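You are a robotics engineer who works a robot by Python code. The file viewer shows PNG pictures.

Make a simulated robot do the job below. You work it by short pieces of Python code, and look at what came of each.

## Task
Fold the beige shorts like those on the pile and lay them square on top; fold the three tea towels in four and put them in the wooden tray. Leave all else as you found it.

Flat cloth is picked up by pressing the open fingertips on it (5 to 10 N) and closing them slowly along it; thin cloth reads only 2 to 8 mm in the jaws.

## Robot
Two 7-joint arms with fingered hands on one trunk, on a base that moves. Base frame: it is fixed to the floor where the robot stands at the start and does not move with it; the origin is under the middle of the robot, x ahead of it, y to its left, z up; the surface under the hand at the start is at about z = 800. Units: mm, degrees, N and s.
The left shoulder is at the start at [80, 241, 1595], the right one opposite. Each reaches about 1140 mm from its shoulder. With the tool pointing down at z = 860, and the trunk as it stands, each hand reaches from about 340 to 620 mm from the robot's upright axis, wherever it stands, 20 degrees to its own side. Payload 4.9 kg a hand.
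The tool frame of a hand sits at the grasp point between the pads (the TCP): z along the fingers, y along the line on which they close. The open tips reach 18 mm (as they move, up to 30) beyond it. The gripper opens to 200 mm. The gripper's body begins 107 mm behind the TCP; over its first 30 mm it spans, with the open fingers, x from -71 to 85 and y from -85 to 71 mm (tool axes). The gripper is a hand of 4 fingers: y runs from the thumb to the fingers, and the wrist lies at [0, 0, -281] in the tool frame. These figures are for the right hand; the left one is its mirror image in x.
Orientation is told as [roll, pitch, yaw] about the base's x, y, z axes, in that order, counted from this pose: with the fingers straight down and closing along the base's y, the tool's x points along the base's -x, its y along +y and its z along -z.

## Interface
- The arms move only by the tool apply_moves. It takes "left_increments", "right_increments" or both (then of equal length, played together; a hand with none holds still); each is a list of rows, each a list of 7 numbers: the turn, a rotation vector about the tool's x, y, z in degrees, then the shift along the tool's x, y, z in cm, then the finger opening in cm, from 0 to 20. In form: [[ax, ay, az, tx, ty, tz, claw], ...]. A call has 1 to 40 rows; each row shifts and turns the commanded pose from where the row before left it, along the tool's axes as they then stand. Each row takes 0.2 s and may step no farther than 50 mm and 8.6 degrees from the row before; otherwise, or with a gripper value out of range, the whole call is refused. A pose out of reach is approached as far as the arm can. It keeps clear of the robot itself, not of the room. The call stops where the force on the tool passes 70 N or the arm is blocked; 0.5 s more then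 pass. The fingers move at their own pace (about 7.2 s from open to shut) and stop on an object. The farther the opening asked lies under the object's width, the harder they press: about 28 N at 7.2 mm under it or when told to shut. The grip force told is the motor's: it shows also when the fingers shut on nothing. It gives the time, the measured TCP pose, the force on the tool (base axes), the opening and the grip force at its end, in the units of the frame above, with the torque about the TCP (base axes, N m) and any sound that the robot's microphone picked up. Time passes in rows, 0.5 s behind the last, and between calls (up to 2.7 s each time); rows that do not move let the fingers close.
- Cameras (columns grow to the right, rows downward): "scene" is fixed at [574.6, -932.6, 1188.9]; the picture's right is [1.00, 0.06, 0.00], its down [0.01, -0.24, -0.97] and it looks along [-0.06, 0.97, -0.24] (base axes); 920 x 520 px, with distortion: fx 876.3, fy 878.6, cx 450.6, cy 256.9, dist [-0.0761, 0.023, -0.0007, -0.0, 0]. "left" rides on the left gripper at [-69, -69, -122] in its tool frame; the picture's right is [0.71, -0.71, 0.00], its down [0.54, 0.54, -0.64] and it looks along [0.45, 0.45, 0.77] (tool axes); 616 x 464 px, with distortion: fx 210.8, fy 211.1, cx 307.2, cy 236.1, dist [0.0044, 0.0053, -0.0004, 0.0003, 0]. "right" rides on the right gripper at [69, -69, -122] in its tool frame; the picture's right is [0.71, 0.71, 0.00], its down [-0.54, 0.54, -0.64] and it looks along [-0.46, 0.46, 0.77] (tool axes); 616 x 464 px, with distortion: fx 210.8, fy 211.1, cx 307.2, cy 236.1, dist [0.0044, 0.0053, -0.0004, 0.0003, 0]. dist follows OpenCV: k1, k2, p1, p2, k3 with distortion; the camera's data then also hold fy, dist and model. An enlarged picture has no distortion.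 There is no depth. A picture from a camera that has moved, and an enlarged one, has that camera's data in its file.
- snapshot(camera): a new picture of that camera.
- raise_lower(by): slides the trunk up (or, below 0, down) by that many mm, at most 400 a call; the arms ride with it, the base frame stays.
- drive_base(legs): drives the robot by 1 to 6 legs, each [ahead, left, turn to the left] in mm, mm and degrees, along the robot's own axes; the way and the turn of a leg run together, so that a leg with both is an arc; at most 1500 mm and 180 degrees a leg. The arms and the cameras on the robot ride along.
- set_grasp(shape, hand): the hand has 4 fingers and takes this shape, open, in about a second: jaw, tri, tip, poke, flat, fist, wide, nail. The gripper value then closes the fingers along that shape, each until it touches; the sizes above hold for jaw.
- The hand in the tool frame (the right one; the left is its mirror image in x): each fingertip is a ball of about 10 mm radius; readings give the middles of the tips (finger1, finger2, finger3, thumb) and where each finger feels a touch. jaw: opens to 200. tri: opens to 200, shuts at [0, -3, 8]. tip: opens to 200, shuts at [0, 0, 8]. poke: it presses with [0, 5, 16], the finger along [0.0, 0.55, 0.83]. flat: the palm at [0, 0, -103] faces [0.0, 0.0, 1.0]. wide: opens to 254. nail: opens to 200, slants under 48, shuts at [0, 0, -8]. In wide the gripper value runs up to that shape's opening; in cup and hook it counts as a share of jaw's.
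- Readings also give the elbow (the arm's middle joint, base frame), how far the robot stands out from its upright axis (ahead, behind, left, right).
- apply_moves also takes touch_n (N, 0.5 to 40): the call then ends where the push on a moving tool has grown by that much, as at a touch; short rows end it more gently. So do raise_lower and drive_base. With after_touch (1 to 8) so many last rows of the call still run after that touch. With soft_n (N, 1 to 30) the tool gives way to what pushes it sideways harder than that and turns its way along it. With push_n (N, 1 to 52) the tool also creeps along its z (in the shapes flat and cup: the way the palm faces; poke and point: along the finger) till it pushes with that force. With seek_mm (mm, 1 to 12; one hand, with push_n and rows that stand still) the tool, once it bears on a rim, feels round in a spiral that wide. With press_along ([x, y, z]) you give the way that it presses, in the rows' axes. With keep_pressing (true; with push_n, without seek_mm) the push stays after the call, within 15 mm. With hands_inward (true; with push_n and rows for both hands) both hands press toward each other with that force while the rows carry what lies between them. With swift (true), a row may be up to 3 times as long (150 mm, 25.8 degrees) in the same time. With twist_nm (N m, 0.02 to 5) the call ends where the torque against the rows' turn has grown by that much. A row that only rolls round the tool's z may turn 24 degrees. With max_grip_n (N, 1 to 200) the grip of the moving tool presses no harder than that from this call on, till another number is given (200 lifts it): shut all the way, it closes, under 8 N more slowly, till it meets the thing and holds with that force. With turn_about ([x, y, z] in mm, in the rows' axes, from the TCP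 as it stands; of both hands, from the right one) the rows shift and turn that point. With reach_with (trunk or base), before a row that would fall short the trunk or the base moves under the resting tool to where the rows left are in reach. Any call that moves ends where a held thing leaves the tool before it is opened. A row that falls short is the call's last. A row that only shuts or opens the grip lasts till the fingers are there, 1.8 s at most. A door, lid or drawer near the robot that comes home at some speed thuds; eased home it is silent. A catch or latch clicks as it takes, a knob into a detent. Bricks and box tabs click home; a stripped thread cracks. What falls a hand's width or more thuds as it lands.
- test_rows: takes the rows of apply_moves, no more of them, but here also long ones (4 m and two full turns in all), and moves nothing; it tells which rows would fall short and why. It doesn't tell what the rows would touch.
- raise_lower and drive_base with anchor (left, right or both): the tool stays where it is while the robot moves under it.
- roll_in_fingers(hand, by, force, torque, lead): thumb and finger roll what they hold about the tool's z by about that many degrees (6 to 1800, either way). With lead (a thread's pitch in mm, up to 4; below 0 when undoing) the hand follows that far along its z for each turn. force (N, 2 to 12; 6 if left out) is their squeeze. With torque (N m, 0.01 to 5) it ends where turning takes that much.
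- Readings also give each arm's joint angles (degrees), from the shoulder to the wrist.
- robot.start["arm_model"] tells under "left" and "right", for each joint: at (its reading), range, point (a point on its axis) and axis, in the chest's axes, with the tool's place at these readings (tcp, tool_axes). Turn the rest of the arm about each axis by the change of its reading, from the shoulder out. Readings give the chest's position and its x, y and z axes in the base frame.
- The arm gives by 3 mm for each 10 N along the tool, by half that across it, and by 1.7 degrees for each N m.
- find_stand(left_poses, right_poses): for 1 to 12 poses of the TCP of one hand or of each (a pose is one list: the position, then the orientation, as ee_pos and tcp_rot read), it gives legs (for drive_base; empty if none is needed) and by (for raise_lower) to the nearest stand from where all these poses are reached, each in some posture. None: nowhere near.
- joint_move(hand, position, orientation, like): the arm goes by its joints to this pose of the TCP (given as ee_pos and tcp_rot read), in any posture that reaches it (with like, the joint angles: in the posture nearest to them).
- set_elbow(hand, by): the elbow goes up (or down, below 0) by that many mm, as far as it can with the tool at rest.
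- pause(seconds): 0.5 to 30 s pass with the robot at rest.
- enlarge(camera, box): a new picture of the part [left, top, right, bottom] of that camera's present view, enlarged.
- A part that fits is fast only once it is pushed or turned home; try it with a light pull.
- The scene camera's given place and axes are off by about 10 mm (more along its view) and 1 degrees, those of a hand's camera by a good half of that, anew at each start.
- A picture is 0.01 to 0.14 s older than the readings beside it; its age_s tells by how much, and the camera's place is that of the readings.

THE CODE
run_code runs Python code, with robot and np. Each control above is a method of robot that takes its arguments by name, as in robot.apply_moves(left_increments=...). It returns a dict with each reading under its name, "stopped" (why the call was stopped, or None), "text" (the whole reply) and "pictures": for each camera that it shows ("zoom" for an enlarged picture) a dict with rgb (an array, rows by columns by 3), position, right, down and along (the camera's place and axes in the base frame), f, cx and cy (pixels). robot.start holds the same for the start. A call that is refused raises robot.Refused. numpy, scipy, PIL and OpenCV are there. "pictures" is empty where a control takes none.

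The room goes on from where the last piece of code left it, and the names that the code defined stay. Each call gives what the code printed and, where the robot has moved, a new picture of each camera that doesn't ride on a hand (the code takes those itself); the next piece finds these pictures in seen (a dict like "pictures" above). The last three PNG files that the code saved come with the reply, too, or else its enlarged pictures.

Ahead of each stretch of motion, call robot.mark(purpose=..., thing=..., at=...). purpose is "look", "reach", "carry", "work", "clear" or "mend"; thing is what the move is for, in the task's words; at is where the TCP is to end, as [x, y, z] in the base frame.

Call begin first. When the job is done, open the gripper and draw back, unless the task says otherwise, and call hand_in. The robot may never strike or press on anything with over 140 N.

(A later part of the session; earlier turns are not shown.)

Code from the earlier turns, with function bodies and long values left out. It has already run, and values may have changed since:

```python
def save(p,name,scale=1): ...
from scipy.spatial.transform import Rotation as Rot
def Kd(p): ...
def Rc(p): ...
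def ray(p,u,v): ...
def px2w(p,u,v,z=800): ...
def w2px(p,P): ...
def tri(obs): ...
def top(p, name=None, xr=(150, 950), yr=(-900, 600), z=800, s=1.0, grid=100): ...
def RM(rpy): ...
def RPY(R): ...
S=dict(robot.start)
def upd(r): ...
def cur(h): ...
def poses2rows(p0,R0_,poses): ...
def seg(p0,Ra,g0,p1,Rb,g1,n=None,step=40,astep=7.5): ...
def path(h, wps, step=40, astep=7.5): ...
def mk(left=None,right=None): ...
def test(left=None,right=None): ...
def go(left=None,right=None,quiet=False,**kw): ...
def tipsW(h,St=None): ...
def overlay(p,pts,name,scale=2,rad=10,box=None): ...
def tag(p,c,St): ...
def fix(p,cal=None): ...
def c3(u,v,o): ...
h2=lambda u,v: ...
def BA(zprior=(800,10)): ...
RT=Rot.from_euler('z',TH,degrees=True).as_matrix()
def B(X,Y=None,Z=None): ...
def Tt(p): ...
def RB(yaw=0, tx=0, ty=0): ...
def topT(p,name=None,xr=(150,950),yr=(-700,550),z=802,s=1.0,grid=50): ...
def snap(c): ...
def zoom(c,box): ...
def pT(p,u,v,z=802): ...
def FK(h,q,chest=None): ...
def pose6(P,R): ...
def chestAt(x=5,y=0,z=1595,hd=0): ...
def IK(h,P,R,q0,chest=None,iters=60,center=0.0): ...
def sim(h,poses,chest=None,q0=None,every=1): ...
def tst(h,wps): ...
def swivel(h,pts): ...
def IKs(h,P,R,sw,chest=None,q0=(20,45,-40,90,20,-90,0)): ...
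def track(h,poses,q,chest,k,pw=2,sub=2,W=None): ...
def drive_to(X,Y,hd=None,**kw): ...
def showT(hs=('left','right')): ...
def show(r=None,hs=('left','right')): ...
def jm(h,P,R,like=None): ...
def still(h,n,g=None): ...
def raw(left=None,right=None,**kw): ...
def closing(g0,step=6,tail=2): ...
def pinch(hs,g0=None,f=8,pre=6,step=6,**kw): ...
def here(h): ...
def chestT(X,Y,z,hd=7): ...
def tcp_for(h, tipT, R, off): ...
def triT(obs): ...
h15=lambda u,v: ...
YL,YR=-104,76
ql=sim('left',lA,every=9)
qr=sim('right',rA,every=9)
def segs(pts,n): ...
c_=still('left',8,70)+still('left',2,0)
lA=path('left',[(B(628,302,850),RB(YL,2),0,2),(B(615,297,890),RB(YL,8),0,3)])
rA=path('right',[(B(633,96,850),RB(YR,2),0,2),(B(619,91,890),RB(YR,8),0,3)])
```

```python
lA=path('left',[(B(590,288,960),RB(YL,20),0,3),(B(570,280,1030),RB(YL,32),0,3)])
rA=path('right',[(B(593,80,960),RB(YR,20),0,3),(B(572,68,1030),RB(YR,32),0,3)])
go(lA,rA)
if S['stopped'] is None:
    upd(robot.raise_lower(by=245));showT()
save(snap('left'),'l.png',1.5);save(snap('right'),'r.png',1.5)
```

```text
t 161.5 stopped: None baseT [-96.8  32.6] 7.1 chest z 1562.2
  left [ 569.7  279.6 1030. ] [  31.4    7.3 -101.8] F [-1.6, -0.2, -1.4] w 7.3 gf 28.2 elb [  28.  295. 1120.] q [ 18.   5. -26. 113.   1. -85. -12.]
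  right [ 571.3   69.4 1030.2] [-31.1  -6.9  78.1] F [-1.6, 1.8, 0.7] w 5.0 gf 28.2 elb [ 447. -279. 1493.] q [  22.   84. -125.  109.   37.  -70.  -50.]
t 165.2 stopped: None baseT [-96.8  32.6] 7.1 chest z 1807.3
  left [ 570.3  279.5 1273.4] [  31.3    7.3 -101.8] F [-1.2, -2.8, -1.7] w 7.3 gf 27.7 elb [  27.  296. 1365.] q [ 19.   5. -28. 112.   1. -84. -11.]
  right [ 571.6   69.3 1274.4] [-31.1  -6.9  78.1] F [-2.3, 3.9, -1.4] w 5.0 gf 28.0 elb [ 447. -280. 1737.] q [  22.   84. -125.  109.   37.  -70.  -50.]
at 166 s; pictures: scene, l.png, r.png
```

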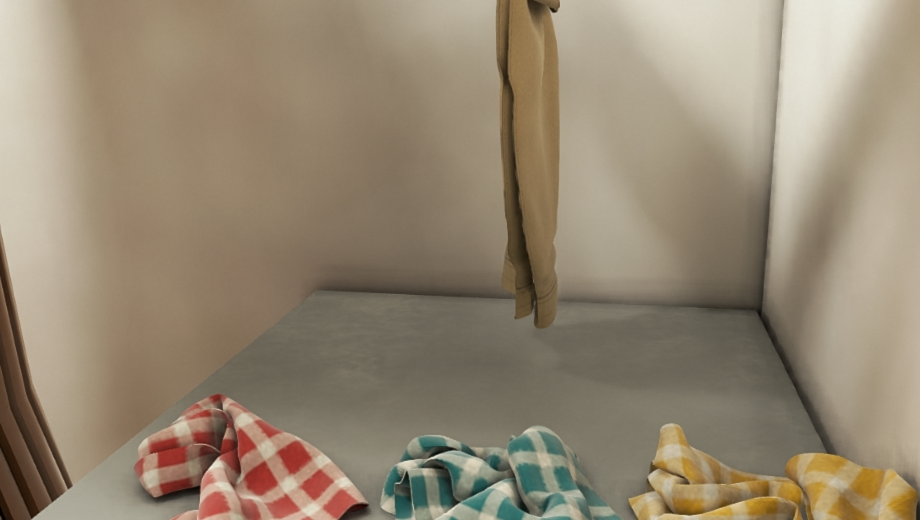

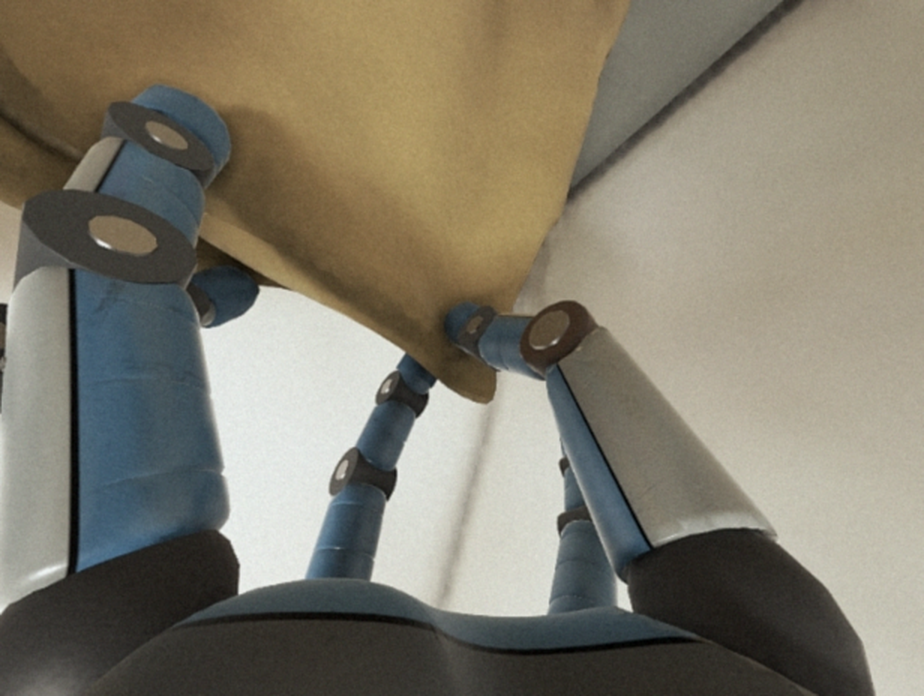

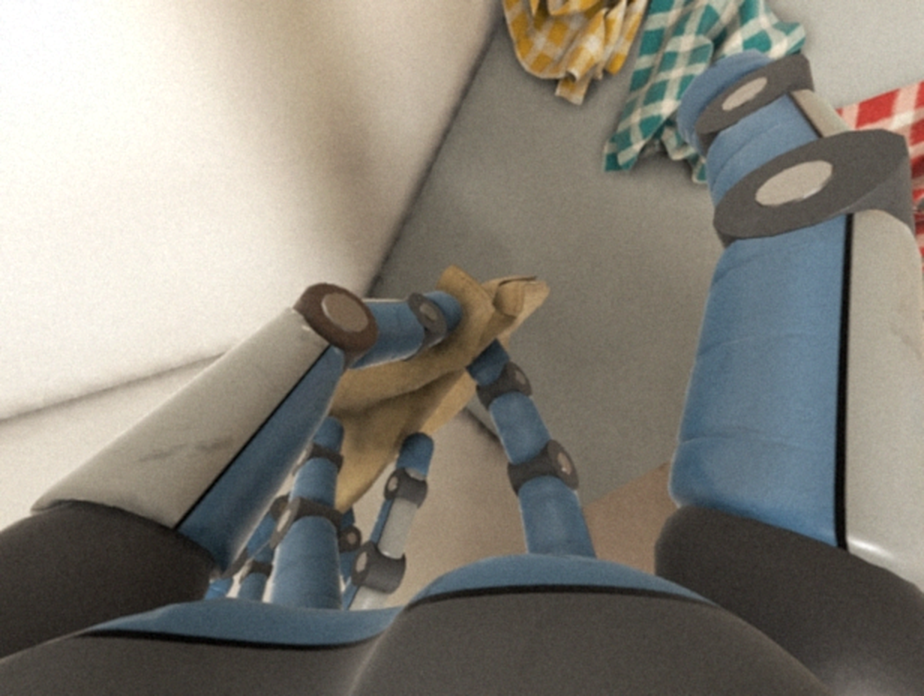

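```python
def two(pts,n,yl,yr,g=0):
    l=path('left',[(B(x,yl+dy,z),RB(YL,t),g,k) for (x,dy,z,t),k in zip(pts,n)])
    r=path('right',[(B(x,yr+dy,z),RB(YR,t),g,k) for (x,dy,z,t),k in zip(pts,n)])
    return l,r
lA,rA=two([(690,0,1245,32),(700,0,1232,32),(650,0,1175,32),(350,0,900,28),(298,0,862,22),(296,0,836,15)],[5,2,3,12,3,2],268,57)
sim('left',lA,every=6);sim('right',rA,every=6);t=test(lA,rA)
if 'every row' in t['text']: go(lA,rA)
save(zoom('scene',[200,200,730,480]),'z.png')
```

```text
left [ 594.  277. 1268.] err 0 0 q [ 18.   8. -29. 108.   2. -83. -10.] elbT [  54.  307. 1370.]
left [ 700.  268. 1232.] err 0 0 q [ 13.  21. -29.  86.   5. -73.  -4.] elbT [ 147.  331. 1404.]
left [ 575.  268. 1106.] err 0 0 q [ 19.   3. -29.  91.  -0. -63. -11.] elbT [  16.  289. 1362.]
left [425. 268. 969.] err 0 0 q [ 22. -14. -23.  87.  -2. -46. -22.] elbT [ -97.  234. 1364.]
left [298. 268. 862.] err 0 0 q [ 22. -19. -17.  77.  -1. -37. -28.] elbT [-135.  217. 1372.]
left [296. 268. 836.] err 0 0 q [ 24. -14. -21.  71.  -3. -43. -23.] elbT [-100.  231. 1364.]
right [ 595.   67. 1269.] err 0 0 q [  22.   84. -125.  105.   38.  -67.  -53.] elbT [ 450. -278. 1736.]
right [ 700.   57. 1232.] err 0 0 q [  20.   81. -126.   87.   42.  -55.  -63.] elbT [ 449. -261. 1716.]
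right [ 575.   57. 1106.] err 0 0 q [  19.   69. -132.   89.   27.  -60.  -50.] elbT [ 418. -254. 1621.]
right [425.  57. 969.] err 0 0 q [  17.   53. -138.   83.   14.  -62.  -40.] elbT [ 350. -226. 1511.]
right [298.  57. 862.] err 0 0 q [  12.   39. -139.   70.   12.  -56.  -37.] elbT [ 274. -195. 1442.]
right [296.  57. 836.] err 0 0 q [  11.   39. -137.   64.   21.  -47.  -44.] elbT [ 272. -185. 1440.]
every row is in reach
left fingertips at the last pose, as now bent (base frame): [[289.0, 121.0, 823.0], [343.0, 224.0, 832.0], [370.0, 337.0, 837.0], [321.0, 233.0, 827.0]]
right fingertips at the last pose, as now bent (base frame): [[264.0, -88.0, 822.0], [292.0, 25.0, 825.0], [345.0, 129.0, 836.0], [311.0, 18.0, 830.0]]
t 174.2 stopped: None baseT [-96.8  32.6] 7.1 chest z 1806.5
  left [298.1 267.8 835.3] [  14.6    3.7 -103.6] F [1.6, -0.2, 1.3] w 7.3 gf 28.0 elb [-104.  241. 1363.] q [ 17. -14. -17.  71.  -3. -43. -20.]
  right [298.8  57.3 834.8] [-14.9  -3.8  76.6] F [-1.1, -0.1, 0.3] w 4.6 gf 27.7 elb [ 259. -198. 1432.] q [  14.   37. -135.   64.   18.  -48.  -48.]
at 174 s; pictures: scene, z.png
```

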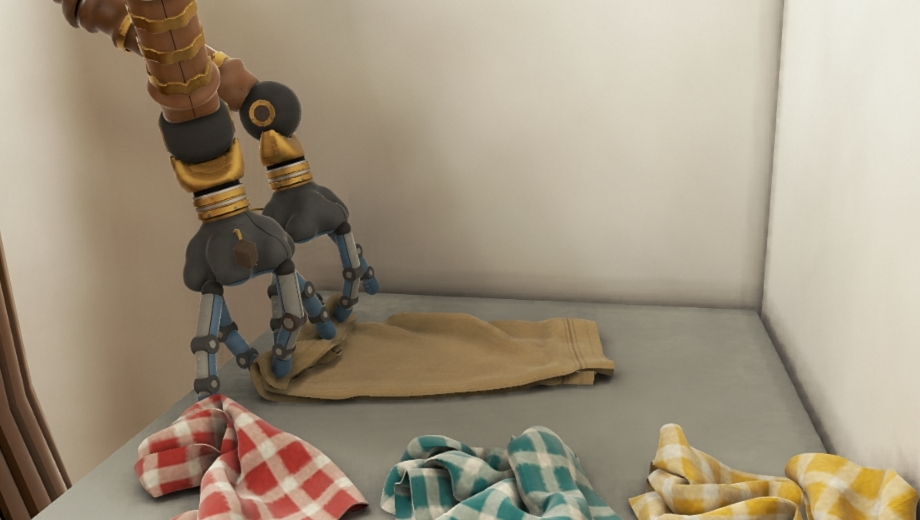

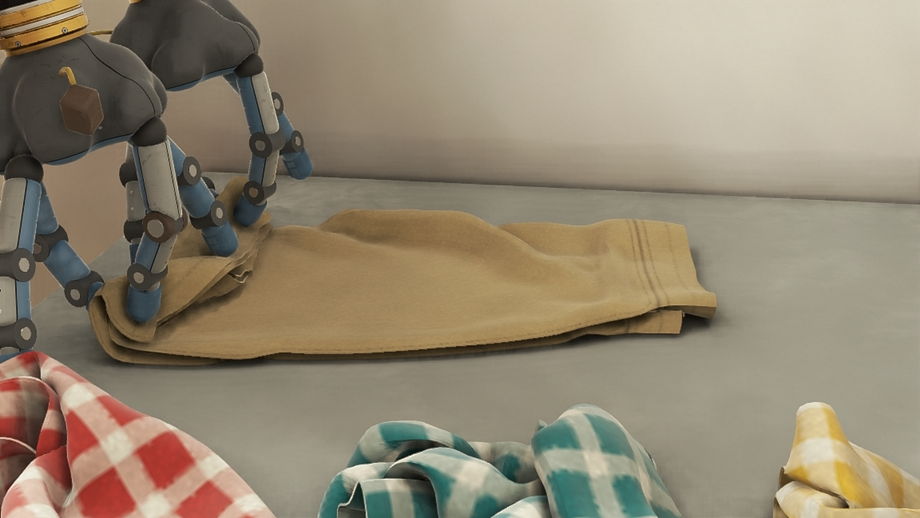

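```python
robot.mark(purpose='clear',thing='beige shorts, roll the hem open on the way',at=list(B(200,60,930)))
def brushpath(h,yaw,sgn):
    p,R=cur(h);tip0=Tt(p+R@np.array([0,sgn*12,7.]));out=[]
    for i in range(1,11):
        g=5*i;t=15-30*i/10;Q=RB(yaw,t);tip=tip0+np.array([6,0,-7])*i/10
        out.append((B(tip)-Q@np.array([0,sgn*(g/2+10),8]),Q,min(50,g+6)))
    off=np.array([0,sgn*35,8]);tip1=tip.copy()
    for i in range(1,10):
        tip=tip1+np.array([-90,0,-3])*i/9;out.append((B(tip)-Q@off,Q,50))
    p1=out[-1][0]
    out+=seg(p1,Q,50,p1+B(10,0,70),RB(yaw,-5),70,3)
    return out
lA=brushpath('left',YL,1);rA=brushpath('right',YR,-1)
print([Tt(x[0]).round() for x in rA[::3]])
lA+=seg(lA[-1][0],lA[-1][1],70,B(400,290,985),RB(YL),76,6);rA+=seg(rA[-1][0],rA[-1][1],70,B(400,70,985),RB(YR),76,6)
sim('left',lA,every=6);sim('right',rA,every=6);t=test(lA,rA)
if 'every row' in t['text']: go(lA,rA)
save(zoom('scene',[200,200,730,480]),'z.png')
pl13=snap('left');pr13=snap('right');topT(pr13,'a.png',xr=(180,760),yr=(-50,400),s=1.8,z=810);topT(pl13,'b.png',xr=(180,760),yr=(-50,400),s=1.8,z=810)
```

```text
[array([299.,  58., 836.]), array([295.,  59., 835.]), array([290.,  61., 837.]), array([287.,  63., 841.]), array([257.,  63., 840.]), array([227.,  63., 839.]), array([197.,  63., 838.]), array([207.,  63., 908.])]
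left [298. 268. 836.] err 0 0 q [ 17. -12. -18.  70.  -3. -47. -19.] elbT [ -91.  248. 1361.]
left [290. 272. 837.] err 0 0 q [ 15.  -2. -23.  61.  -1. -66. -13.] elbT [ -18.  276. 1358.]
left [256. 273. 840.] err 0 0 q [ 15.   1. -24.  58.   1. -74. -13.] elbT [  -3.  281. 1360.]
left [196. 273. 838.] err 0 0 q [ 18.  -8. -20.  66.  -4. -74. -17.] elbT [ -62.  259. 1358.]
left [303. 282. 947.] err 0 0 q [ 18. -10. -20.  86.  -4. -80. -19.] elbT [ -77.  252. 1359.]
left [400. 290. 985.] err 0 0 q [ 17.   0. -23.  82.   0. -83. -15.] elbT [  -4.  283. 1360.]
right [299.  58. 836.] err 0 0 q [  13.   38. -134.   63.   25.  -46.  -52.] elbT [ 266. -196. 1438.]
right [290.  61. 837.] err 0 0 q [  10.   41. -130.   56.   62.  -39.  -84.] elbT [ 286. -179. 1453.]
right [257.  63. 840.] err 0 0 q [  10.   39. -127.   52.   76.  -43.  -98.] elbT [ 276. -176. 1446.]
right [197.  63. 838.] err 0 0 q [  11.   39. -132.   59.   69.  -41.  -87.] elbT [ 270. -186. 1441.]
right [304.  66. 946.] err 0 0 q [  16.   54. -136.   81.   52.  -48.  -65.] elbT [ 354. -225. 1519.]
right [400.  70. 985.] err 0 0 q [  16.   60. -132.   79.   59.  -48.  -73.] elbT [ 382. -225. 1557.]
every row is in reach
left fingertips at the last pose, as now bent (base frame): [[390.0, 132.0, 980.0], [444.0, 235.0, 978.0], [472.0, 347.0, 979.0], [423.0, 243.0, 979.0]]
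right fingertips at the last pose, as now bent (base frame): [[364.0, -87.0, 980.0], [391.0, 26.0, 977.0], [447.0, 129.0, 978.0], [412.0, 18.0, 978.0]]
t 181.1 stopped: None baseT [-96.8  32.6] 7.1 chest z 1806.8
  left [400.2 290.3 985.2] [   0.1   -0.1 -103.7] F [-0.2, -1.1, 0.5] w 76.2 gf 0.0 elb [  -9.  280. 1359.] q [ 14.  -0. -20.  84.   0. -83. -15.]
  right [400.9  69.9 984.5] [ 0.   0.1 75.9] F [-1.4, -0.3, 2.2] w 76.3 gf 0.1 elb [ 372. -239. 1543.] q [  18.   57. -129.   79.   56.  -51.  -74.]
at 181 s; pictures: scene, z.png, a.png, b.png
```

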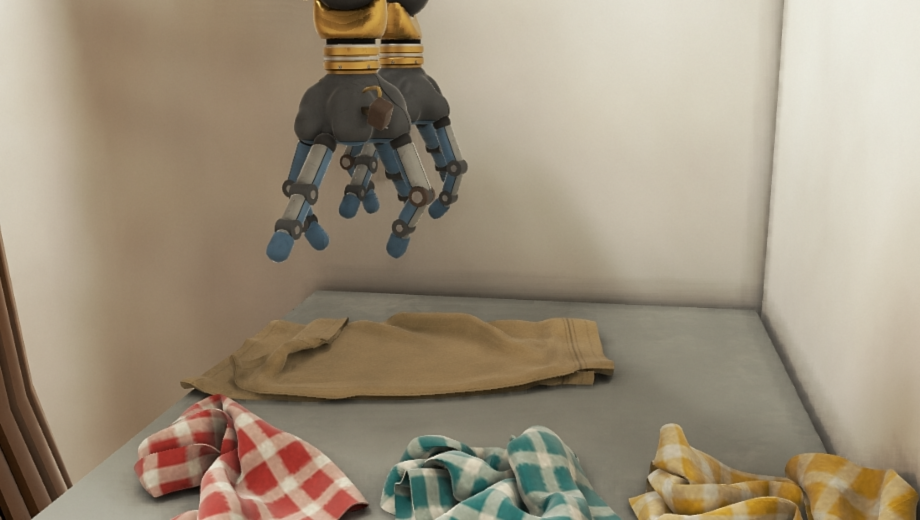

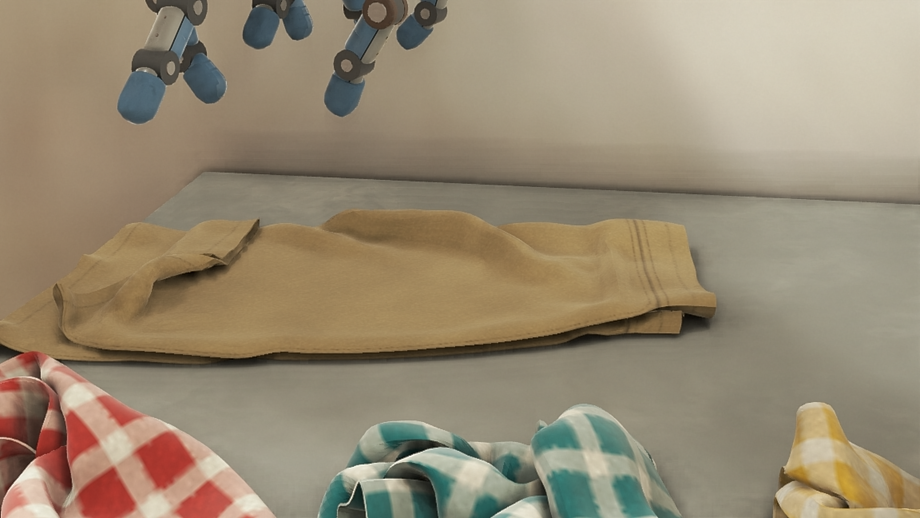

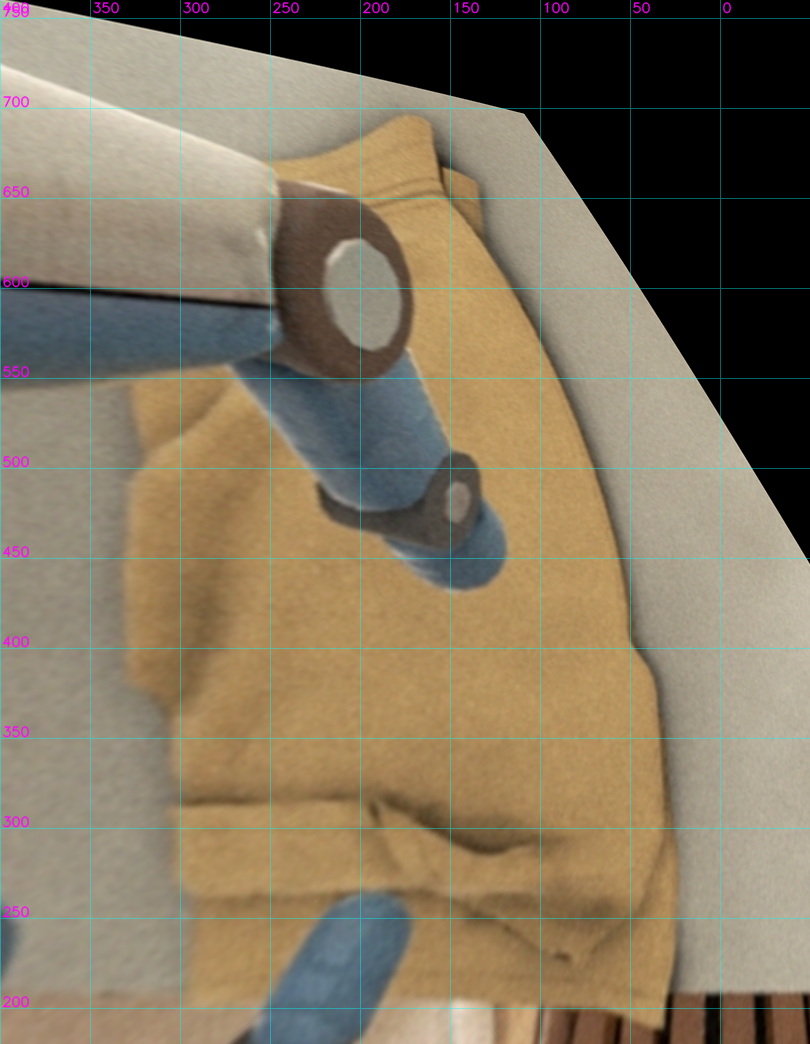

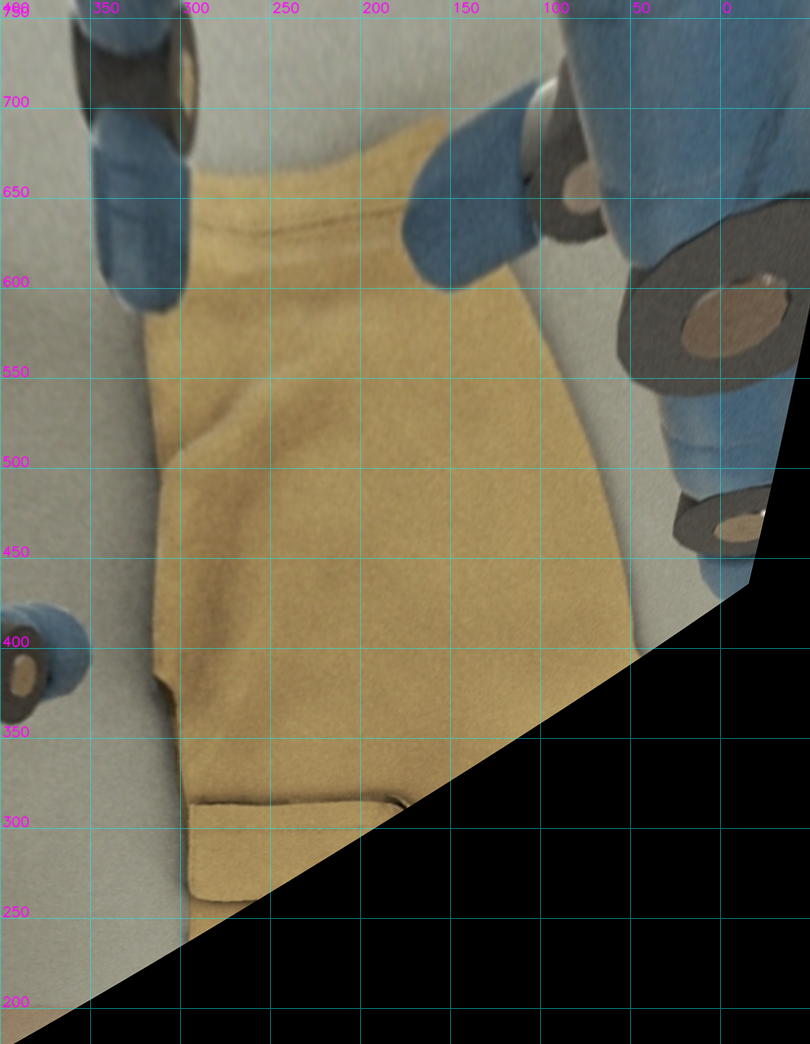

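```python
robot.mark(purpose='mend',thing='beige shorts, brush the hem open',at=list(B(160,70,840)))
def brush(h,yaw,sgn,Y,X0,X1,z,g=76,tilt=-20):
    Q=RB(yaw,tilt);off=[0,sgn*(g/2+10),8]
    return [(tcp_for(h,[X0+4,Y,z+50],Q,off),Q,g,5),(tcp_for(h,[X0,Y,z],Q,off),Q,g,3),(tcp_for(h,[X1,Y,z],Q,off),Q,g,12),(tcp_for(h,[X1+10,Y,z+70],Q,off),Q,g,3)]
lA=path('left',brush('left',YL,1,252,345,195,818.5)+[(B(400,285,960),RB(YL),76,7)])
rA=path('right',brush('right',YR,-1,62,345,195,818.5)+[(B(400,75,960),RB(YR),76,7)])
sim('left',lA,every=10);sim('right',rA,every=10);t=test(lA,rA)
if 'every row' in t['text']: go(lA,rA)
save(zoom('scene',[160,200,690,480]),'z.png')
pl13=snap('left');pr13=snap('right');topT(pr13,'a.png',xr=(150,760),yr=(-50,400),s=1.6,z=810);topT(pl13,'b.png',xr=(150,760),yr=(-50,400),s=1.6,z=810)
```

```text
left [382. 285. 967.] err 0 0 q [ 14.   1. -21.  79.   0. -84. -14.] elbT [   2.  284. 1360.]
left [266. 264. 842.] err 0 0 q [ 10.   6. -24.  51.   5. -77. -10.] elbT [  41.  290. 1366.]
left [157. 264. 865.] err 0 0 q [ 15. -12. -18.  73.  -5. -82. -17.] elbT [ -90.  250. 1361.]
left [400. 285. 960.] err 0 0 q [ 14.   1. -21.  78.   0. -79. -14.] elbT [   3.  284. 1360.]
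right [382.  71. 966.] err 0 0 q [  17.   55. -129.   75.   62.  -50.  -80.] elbT [ 365. -229. 1530.]
right [266.  74. 842.] err 0 0 q [   5.   38. -119.   44.   85.  -47. -110.] elbT [ 268. -153. 1440.]
right [157.  74. 865.] err 0 0 q [  13.   40. -133.   65.   71.  -44.  -85.] elbT [ 279. -193. 1446.]
right [400.  75. 960.] err 0 0 q [  15.   57. -131.   74.   59.  -47.  -75.] elbT [ 372. -214. 1537.]
every row is in reach
left fingertips at the last pose, as now bent (base frame): [[378.0, 100.0, 973.0], [474.0, 218.0, 953.0], [483.0, 371.0, 974.0], [386.0, 253.0, 953.0]]
right fingertips at the last pose, as now bent (base frame): [[353.0, -110.0, 974.0], [361.0, 43.0, 953.0], [456.0, 160.0, 971.0], [450.0, 9.0, 953.0]]
t 188.3 stopped: None baseT [-96.8  32.6] 7.1 chest z 1807.0
  left [398.9 286.5 960.7] [   0.2   -0.1 -104.2] F [0.0, -0.1, -0.1] w 76.5 gf 0.0 elb [  -4.  281. 1360.] q [ 14.   0. -20.  79.   0. -79. -15.]
  right [399.   76.  960.1] [ 0.3 -0.1 76. ] F [-0.5, 0.1, 0.8] w 75.8 gf 0.1 elb [ 367. -220. 1534.] q [  16.   56. -130.   74.   58.  -48.  -75.]
at 188 s; pictures: scene, z.png, a.png, b.png
```

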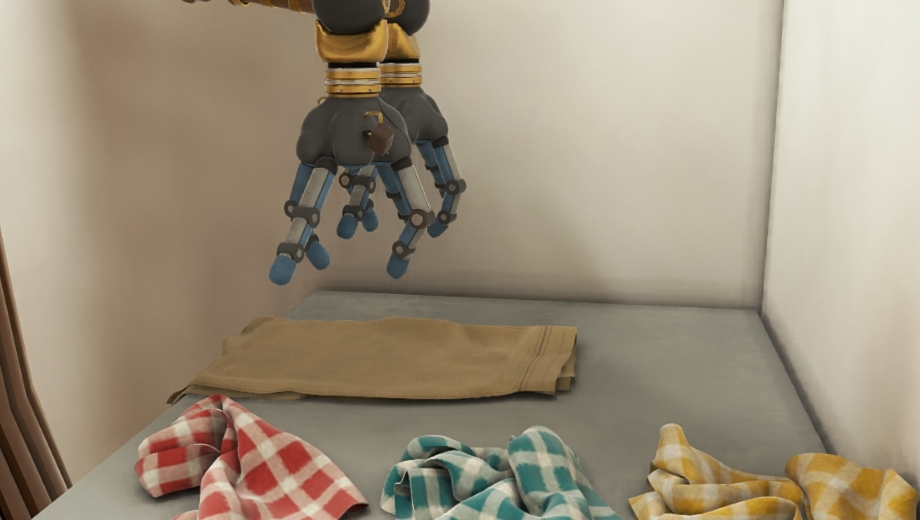

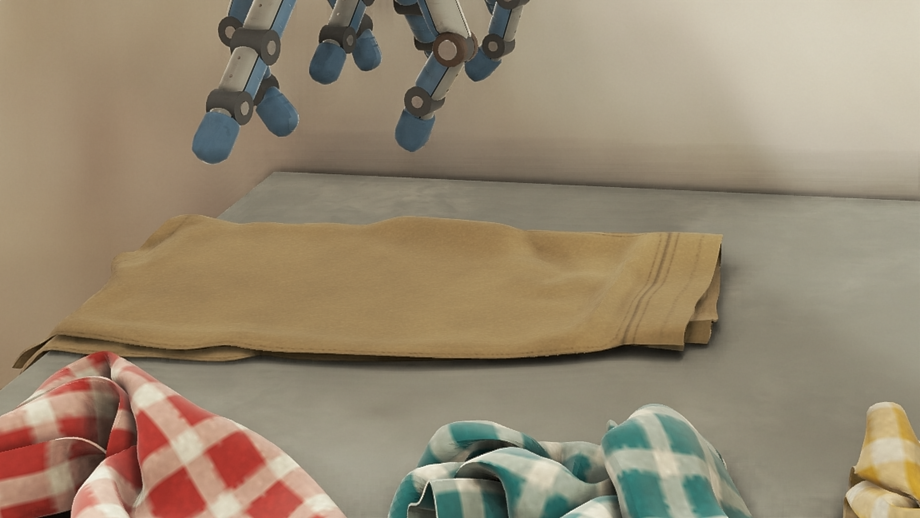

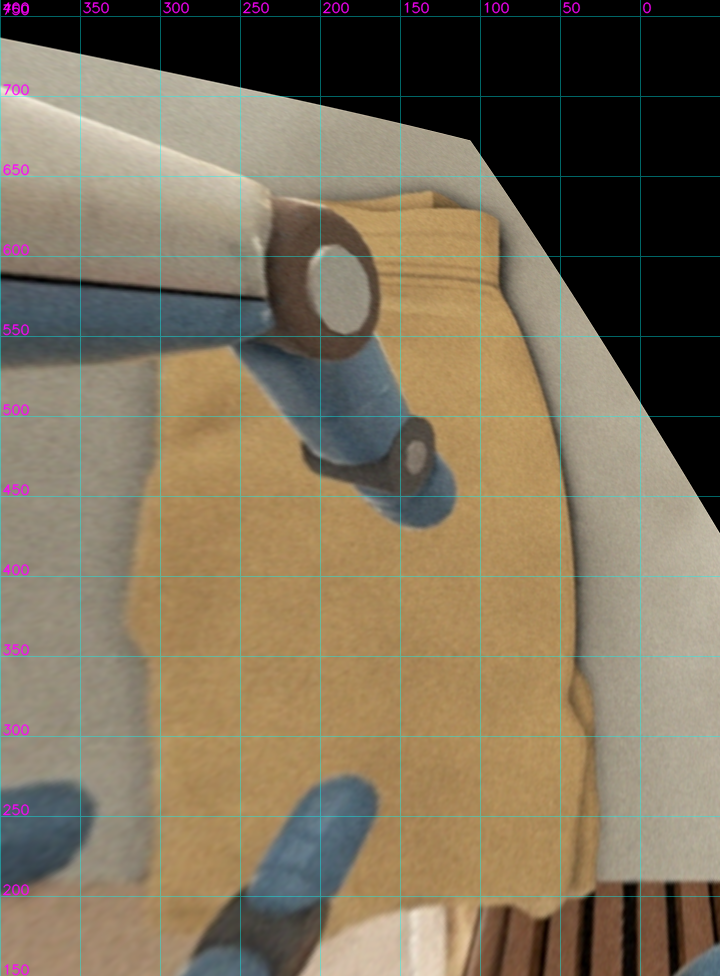

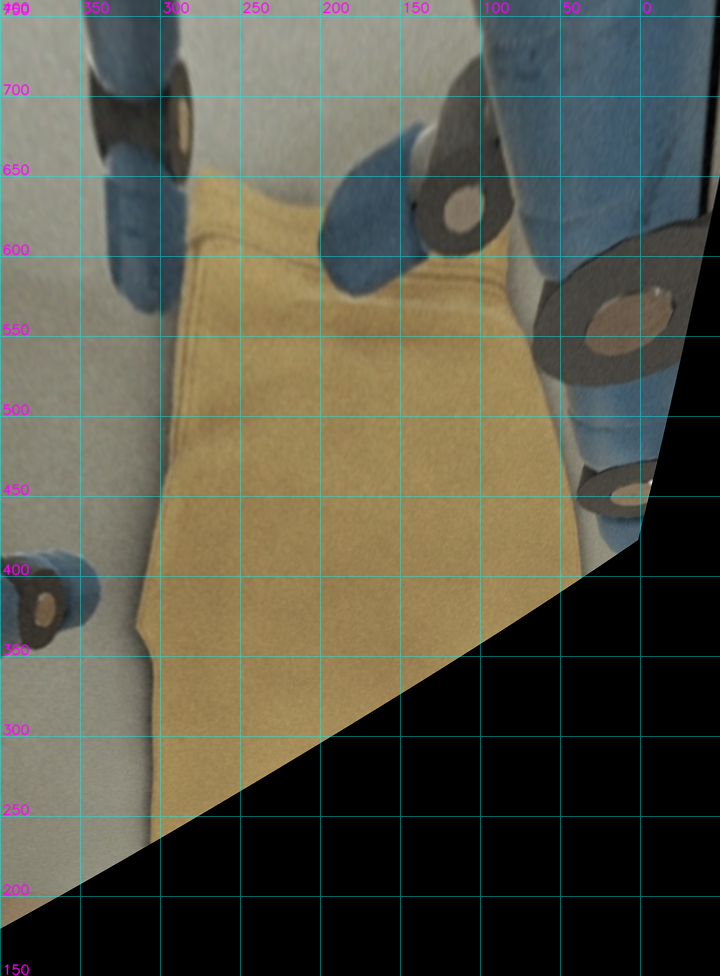

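```python
def pair(C,psi,tilt,dl,dr,yl,yr):
    Rz=Rot.from_euler('z',psi,degrees=True).as_matrix();W=RT@Rz@RT.T
    return (B(np.array(C)+Rz@np.array(dl,float)),W@RB(yl,tilt)),(B(np.array(C)+Rz@np.array(dr,float)),W@RB(yr,tilt))
def pairpath(keys,ns,dl,dr,yl,yr,g=0):
    l=[];r=[]
    for a,b,n in zip(keys[:-1],keys[1:],ns):
        for i in range(1,n+1):
            k=np.array(a,float)+(np.array(b,float)-np.array(a,float))*i/n
            L_,R_=pair(k[:3],k[3],k[4],dl,dr,yl,yr);l.append((*L_,g));r.append((*R_,g))
    return l,r
dl,dr=(5,101,0),(-5,-101,0)
k1=[(383,179,822,0,0),(385,175,900,0,3),(410,130,1040,-15,15),(467,-27,1130,-55,15)]
l1,r1=pairpath(k1,[4,6,10],dl,dr,YL,YR)
ql=sim('left',l1,every=5);qr=sim('right',r1,every=5)
for z in(1807,1700):
  print(z);ch=chestT(-30,-250,z,-25)
  k2=[(417,-600,1130-(1807-z),-87.2,15),(417,-660,1055,-87.2,15),(417,-620,1030,-87.2,15),(417,-450,872,-87.2,38),(417,-422,850,-87.2,42),(417,-360,930,-87.2,42)]
  l2,r2=pairpath(k2,[4,2,8,2,3],dl,dr,YL,YR)
  sim('left',l2,ch,ql,every=4);sim('right',r2,ch,qr,every=4)
```

```text
left [388. 279. 841.] err 0 0 q [ 10.   8. -22.  52.   3. -58. -11.] elbT [  52.  295. 1369.]
left [407. 260. 947.] err 0 0 q [ 13.  -2. -21.  79.  -0. -70. -17.] elbT [ -20.  275. 1359.]
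left [ 453.  208. 1049.] err 0 0 q [ 10.  -3. -23.  93.   2. -76. -28.] elbT [ -27.  270. 1358.]
left [ 512.  111. 1094.] err 0 0 q [  4.   9. -29.  87.  10. -81. -35.] elbT [  60.  281. 1370.]
left [ 553.   27. 1130.] err 0 0 q [ -3.  20. -33.  79.  17. -83. -41.] elbT [ 140.  273. 1399.]
right [378.  77. 841.] err 0 0 q [   4.   42. -126.   47.   63.  -37.  -86.] elbT [ 294. -149. 1461.]
right [380.  60. 947.] err 0 0 q [  18.   53. -133.   78.   42.  -50.  -57.] elbT [ 354. -231. 1518.]
right [ 378.   20. 1049.] err 0 0 q [  27.   59. -134.  100.   32.  -69.  -37.] elbT [ 368. -295. 1551.]
right [ 377.  -40. 1094.] err 0 0 q [  37.   60. -132.  108.   34.  -77.  -24.] elbT [ 351. -359. 1560.]
right [ 381.  -81. 1130.] err 0 0 q [  44.   61. -130.  112.   38.  -83.  -16.] elbT [ 332. -401. 1568.]
1807
left [ 518. -615. 1111.] err 0 0 q [ -5.  23. -33.  72.  19. -79. -41.] elbT [ 307. -184. 1409.]
left [ 518. -640. 1042.] err 0 0 q [-10.  28. -33.  55.  22. -66. -41.] elbT [ 321. -219. 1427.]
left [ 518. -556.  971.] err 0 0 q [  1.  15. -31.  60.  25. -55. -57.] elbT [ 272. -145. 1386.]
left [ 518. -471.  892.] err 0 0 q [ 10.  10. -27.  49.  47. -41. -91.] elbT [ 249. -110. 1374.]
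left [ 518. -401.  877.] err 0 0 q [  20.    7.  -23.   46.   59.  -45. -114.] elbT [ 234.  -87. 1369.]
left [ 518. -360.  930.] err 0 0 q [  28.   -1.  -19.   65.   48.  -58. -110.] elbT [ 171.  -75. 1359.]
right [ 316. -615. 1111.] err 0 0 q [  45.   61. -131.  109.   38.  -80.  -18.] elbT [  95. -843. 1567.]
right [ 316. -640. 1042.] err 0 0 q [  45.   57. -134.   98.   35.  -72.  -21.] elbT [  87. -829. 1544.]
right [ 316. -556.  971.] err 0 0 q [  31.   45. -131.   85.   27.  -79.  -13.] elbT [ 129. -726. 1472.]
right [ 316. -471.  892.] err 0 0 q [  -0.   31. -112.   54.   22.  -81.   -9.] elbT [ 150. -555. 1416.]
right [ 316. -401.  877.] err 0 0 q [-44.  32. -91.  21.  36. -74.  -8.] elbT [ 145. -385. 1427.]
right [ 316. -360.  930.] err 0 0 q [-31.  33. -97.  43.  31. -88.  -4.] elbT [ 174. -434. 1432.]
1700
left [ 518. -615. 1031.] err 0 0 q [ -4.  23. -33.  76.  19. -82. -40.] elbT [ 308. -183. 1302.]
left [ 518. -640. 1042.] err 0 0 q [ -7.  26. -33.  74.  20. -82. -38.] elbT [ 320. -201. 1313.]
left [ 518. -556.  971.] err 0 0 q [  4.  11. -31.  80.  20. -71. -53.] elbT [ 249. -126. 1269.]
left [ 518. -471.  892.] err 0 0 q [ 14.   1. -24.  76.  33. -59. -80.] elbT [ 186.  -88. 1254.]
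left [ 518. -401.  877.] err 0 0 q [ 21.  -3. -17.  75.  43. -61. -99.] elbT [ 155.  -76. 1252.]
left [ 518. -360.  930.] err 0 0 q [ 24.  -7. -13.  87.  41. -71. -98.] elbT [ 122.  -72. 1252.]
right [ 316. -615. 1031.] err 0 0 q [  46.   63. -129.  112.   39.  -82.  -17.] elbT [  94. -852. 1472.]
right [ 316. -640. 1042.] err 0 0 q [  48.   65. -129.  113.   40.  -81.  -19.] elbT [  83. -866. 1488.]
right [ 316. -556.  971.] err 0 0 q [  34.   53. -130.  102.   32.  -89.  -10.] elbT [ 142. -775. 1412.]
right [ 316. -471.  892.] err 0 0 q [  12.   40. -122.   80.   26.  -95.   -5.] elbT [ 174. -633. 1344.]
right [ 316. -401.  877.] err 0 0 q [  -9.   35. -108.   64.   26.  -99.   -3.] elbT [ 183. -528. 1327.]
right [ 316. -360.  930.] err 0 0 q [ -12.   37. -105.   71.   28. -107.   -1.] elbT [ 197. -521. 1336.]
at 188 s; pictures: none, as the robot has not moved
```

```python
robot.mark(purpose='reach',thing='beige shorts, cross fold line',at=list(B(378,78,822)))
go(path('left',[(B(388,280,838),RB(YL),76,4)]),path('right',[(B(378,78,838),RB(YR),76,4)]))
robot.mark(purpose='work',thing='beige shorts, pinch up the cross fold',at=list(B(378,78,820)))
c_=still('left',9,76)+still('left',2,0)
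r=raw(c_,c_,push_n=8);print(S['left_fingertips'],S['right_fingertips'])
if S['stopped'] is None:
    l1,r1=pairpath([(383,179,822,0,0),(385,175,900,0,3),(400,150,990,-8,10)],[4,4],dl,dr,YL,YR)
    go(l1,r1)
save(snap('left'),'l.png',1.5);save(snap('right'),'r.png',1.5);save(zoom('scene',[180,150,640,440]),'z.png')
```

```text
t 190.4 stopped: None baseT [-96.8  32.6] 7.1 chest z 1806.6
  left [387.9 280.5 837.7] [  -0.3    0.3 -104.2] F [-1.1, -0.2, -0.5] w 76.5 gf 0.2 elb [  54.  294. 1369.] q [ 10.   8. -22.  51.   3. -59. -11.]
  right [378.8  77.2 838.8] [ 0.  -0.1 76. ] F [0.3, -0.2, 0.7] w 75.8 gf 0.0 elb [ 285. -156. 1453.] q [   6.   41. -122.   47.   60.  -39.  -89.]
t 197.1 stopped: None baseT [-96.8  32.6] 7.1 chest z 1806.7
  left [388.5 279.9 819.3] [   0.     0.1 -104.2] F [-1.9, -1.7, 7.2] w 19.1 gf 28.0 elb [  73.  296. 1375.] q [  8.  11. -22.  44.   5. -54. -10.]
  right [378.8  78.  825.3] [ 0.2 -0.2 76. ] F [-1.3, 1.2, 8.1] w 0.0 gf 27.8 elb [ 271. -141. 1445.] q [   2.   39. -119.   41.   63.  -38.  -93.]
[[-121.3, 0.1, 4.1], [0.6, 13.8, 4.0], [114.7, 0.4, 5.4], [-0.6, -8.1, 3.5]] [[128.0, 0.3, 1.0], [-0.3, 8.8, 11.2], [-119.2, 0.1, 5.6], [-0.6, -4.0, 9.9]]
t 199.9 stopped: None baseT [-96.8  32.6] 7.1 chest z 1807.2
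  left [418.1 249.2 987.7] [   9.6    2.4 -111.5] F [-0.4, 0.6, -2.8] w 18.6 gf 27.9 elb [ -38.  268. 1359.] q [ 11.  -4. -20.  87.  -0. -73. -20.]
  right [379.2  51.  987.4] [-9.9 -2.3 68.5] F [0.4, 1.9, 0.7] w 0.0 gf 2.9 elb [ 347. -271. 1517.] q [  24.   53. -132.   88.   34.  -60.  -54.]
at 200 s; pictures: scene, l.png, r.png, z.png
```

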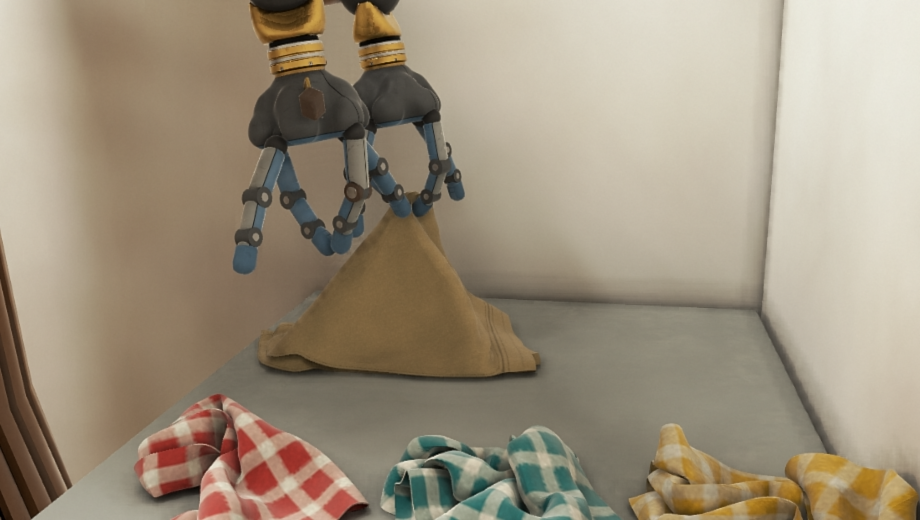

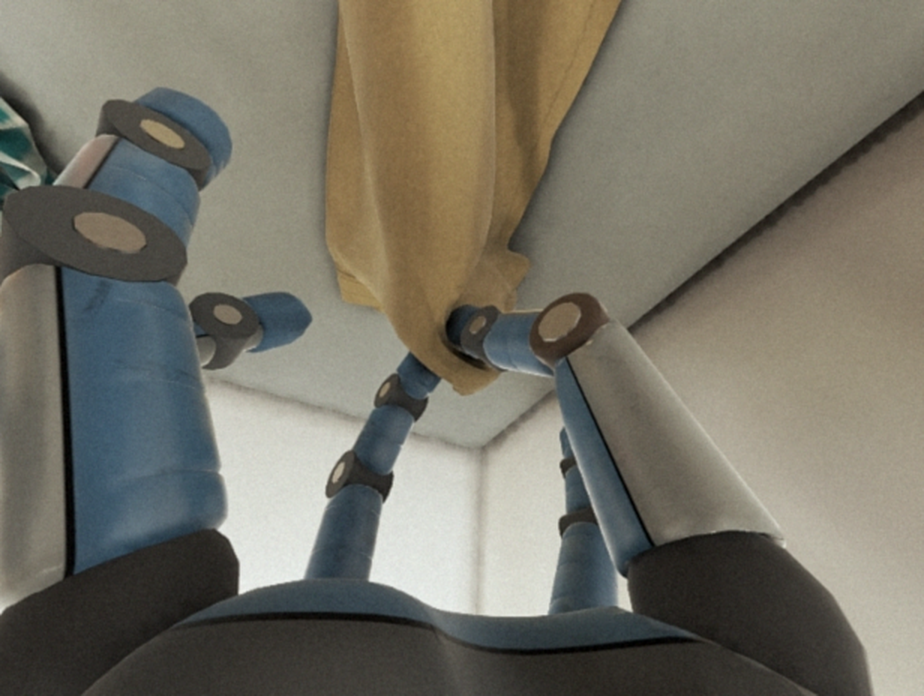

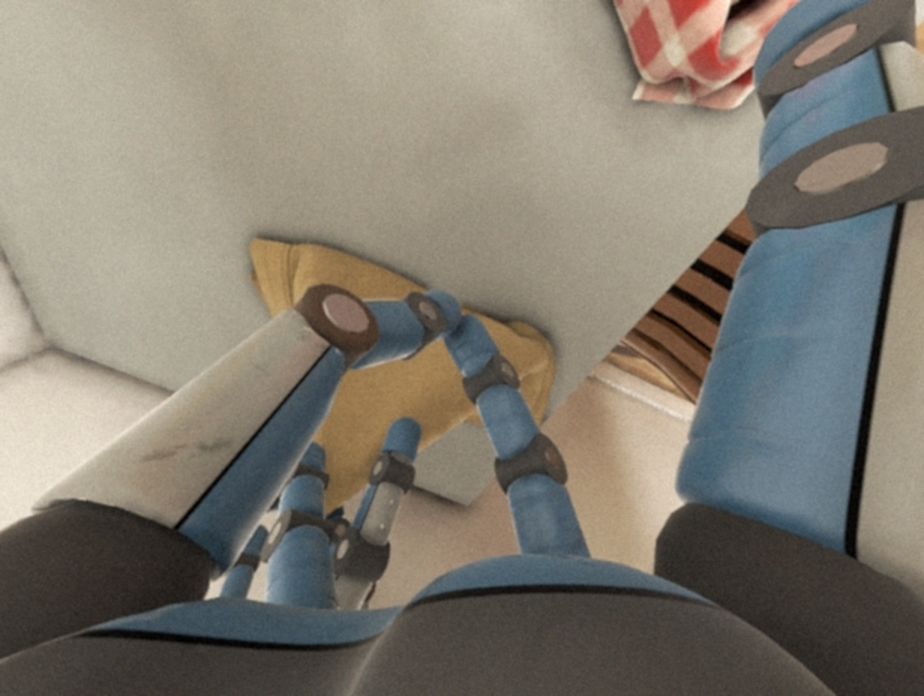

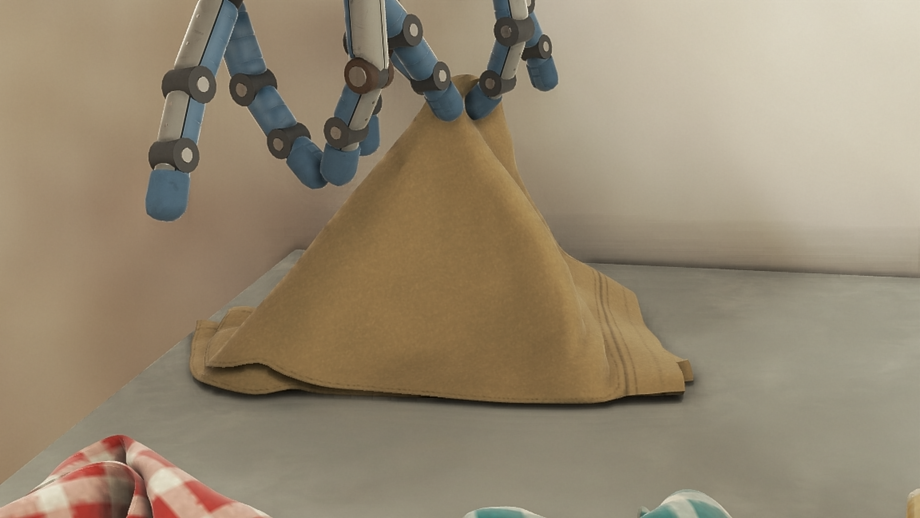

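```python
robot.mark(purpose='mend',thing='beige shorts, set down for the missed right pinch',at=list(B(400,332,824)))
lA=path('left',[(B(408,300,915),RB(YL-4,5),0,4),(B(400,332,850),RB(YL,0),0,4),(B(400,332,826),RB(YL,0),0,2)])
rA=path('right',[(B(385,105,960),RB(YR),80,10)])
sim('left',lA,every=4)
go(lA,rA)
pr14=snap('right');save(pr14,'r.png',1.5);save(zoom('scene',[180,200,640,440]),'z.png');topT(pr14,'a.png',xr=(150,760),yr=(-50,400),s=1.6,z=810)
```

```text
left [416. 262. 970.] err 0 0 q [ 12.  -3. -19.  83.  -0. -71. -20.] elbT [ -26.  273. 1359.]
left [406. 308. 899.] err 0 0 q [ 13.   3. -18.  67.   1. -66. -20.] elbT [  16.  290. 1363.]
left [400. 332. 838.] err 0 0 q [ 12.  11. -18.  47.   4. -57. -17.] elbT [  75.  309. 1376.]
left [400. 332. 826.] err 0 0 q [ 11.  13. -18.  42.   5. -54. -17.] elbT [  89.  311. 1380.]
t 202.5 stopped: None baseT [-96.8  32.6] 7.1 chest z 1807.4
  left [401.3 332.5 827.4] [   0.    -0.4 -104.1] F [-0.8, 0.4, 7.4] w 18.6 gf 28.2 elb [  83.  309. 1379.] q [ 11.  12. -17.  44.   5. -55. -18.]
  right [385.4 105.9 960.6] [-0.4 -0.1 75.9] F [-1.3, -0.3, 0.8] w 81.1 gf 0.1 elb [ 349. -209. 1512.] q [  15.   52. -125.   73.   53.  -53.  -75.]
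at 203 s; pictures: scene, r.png, z.png, a.png
```

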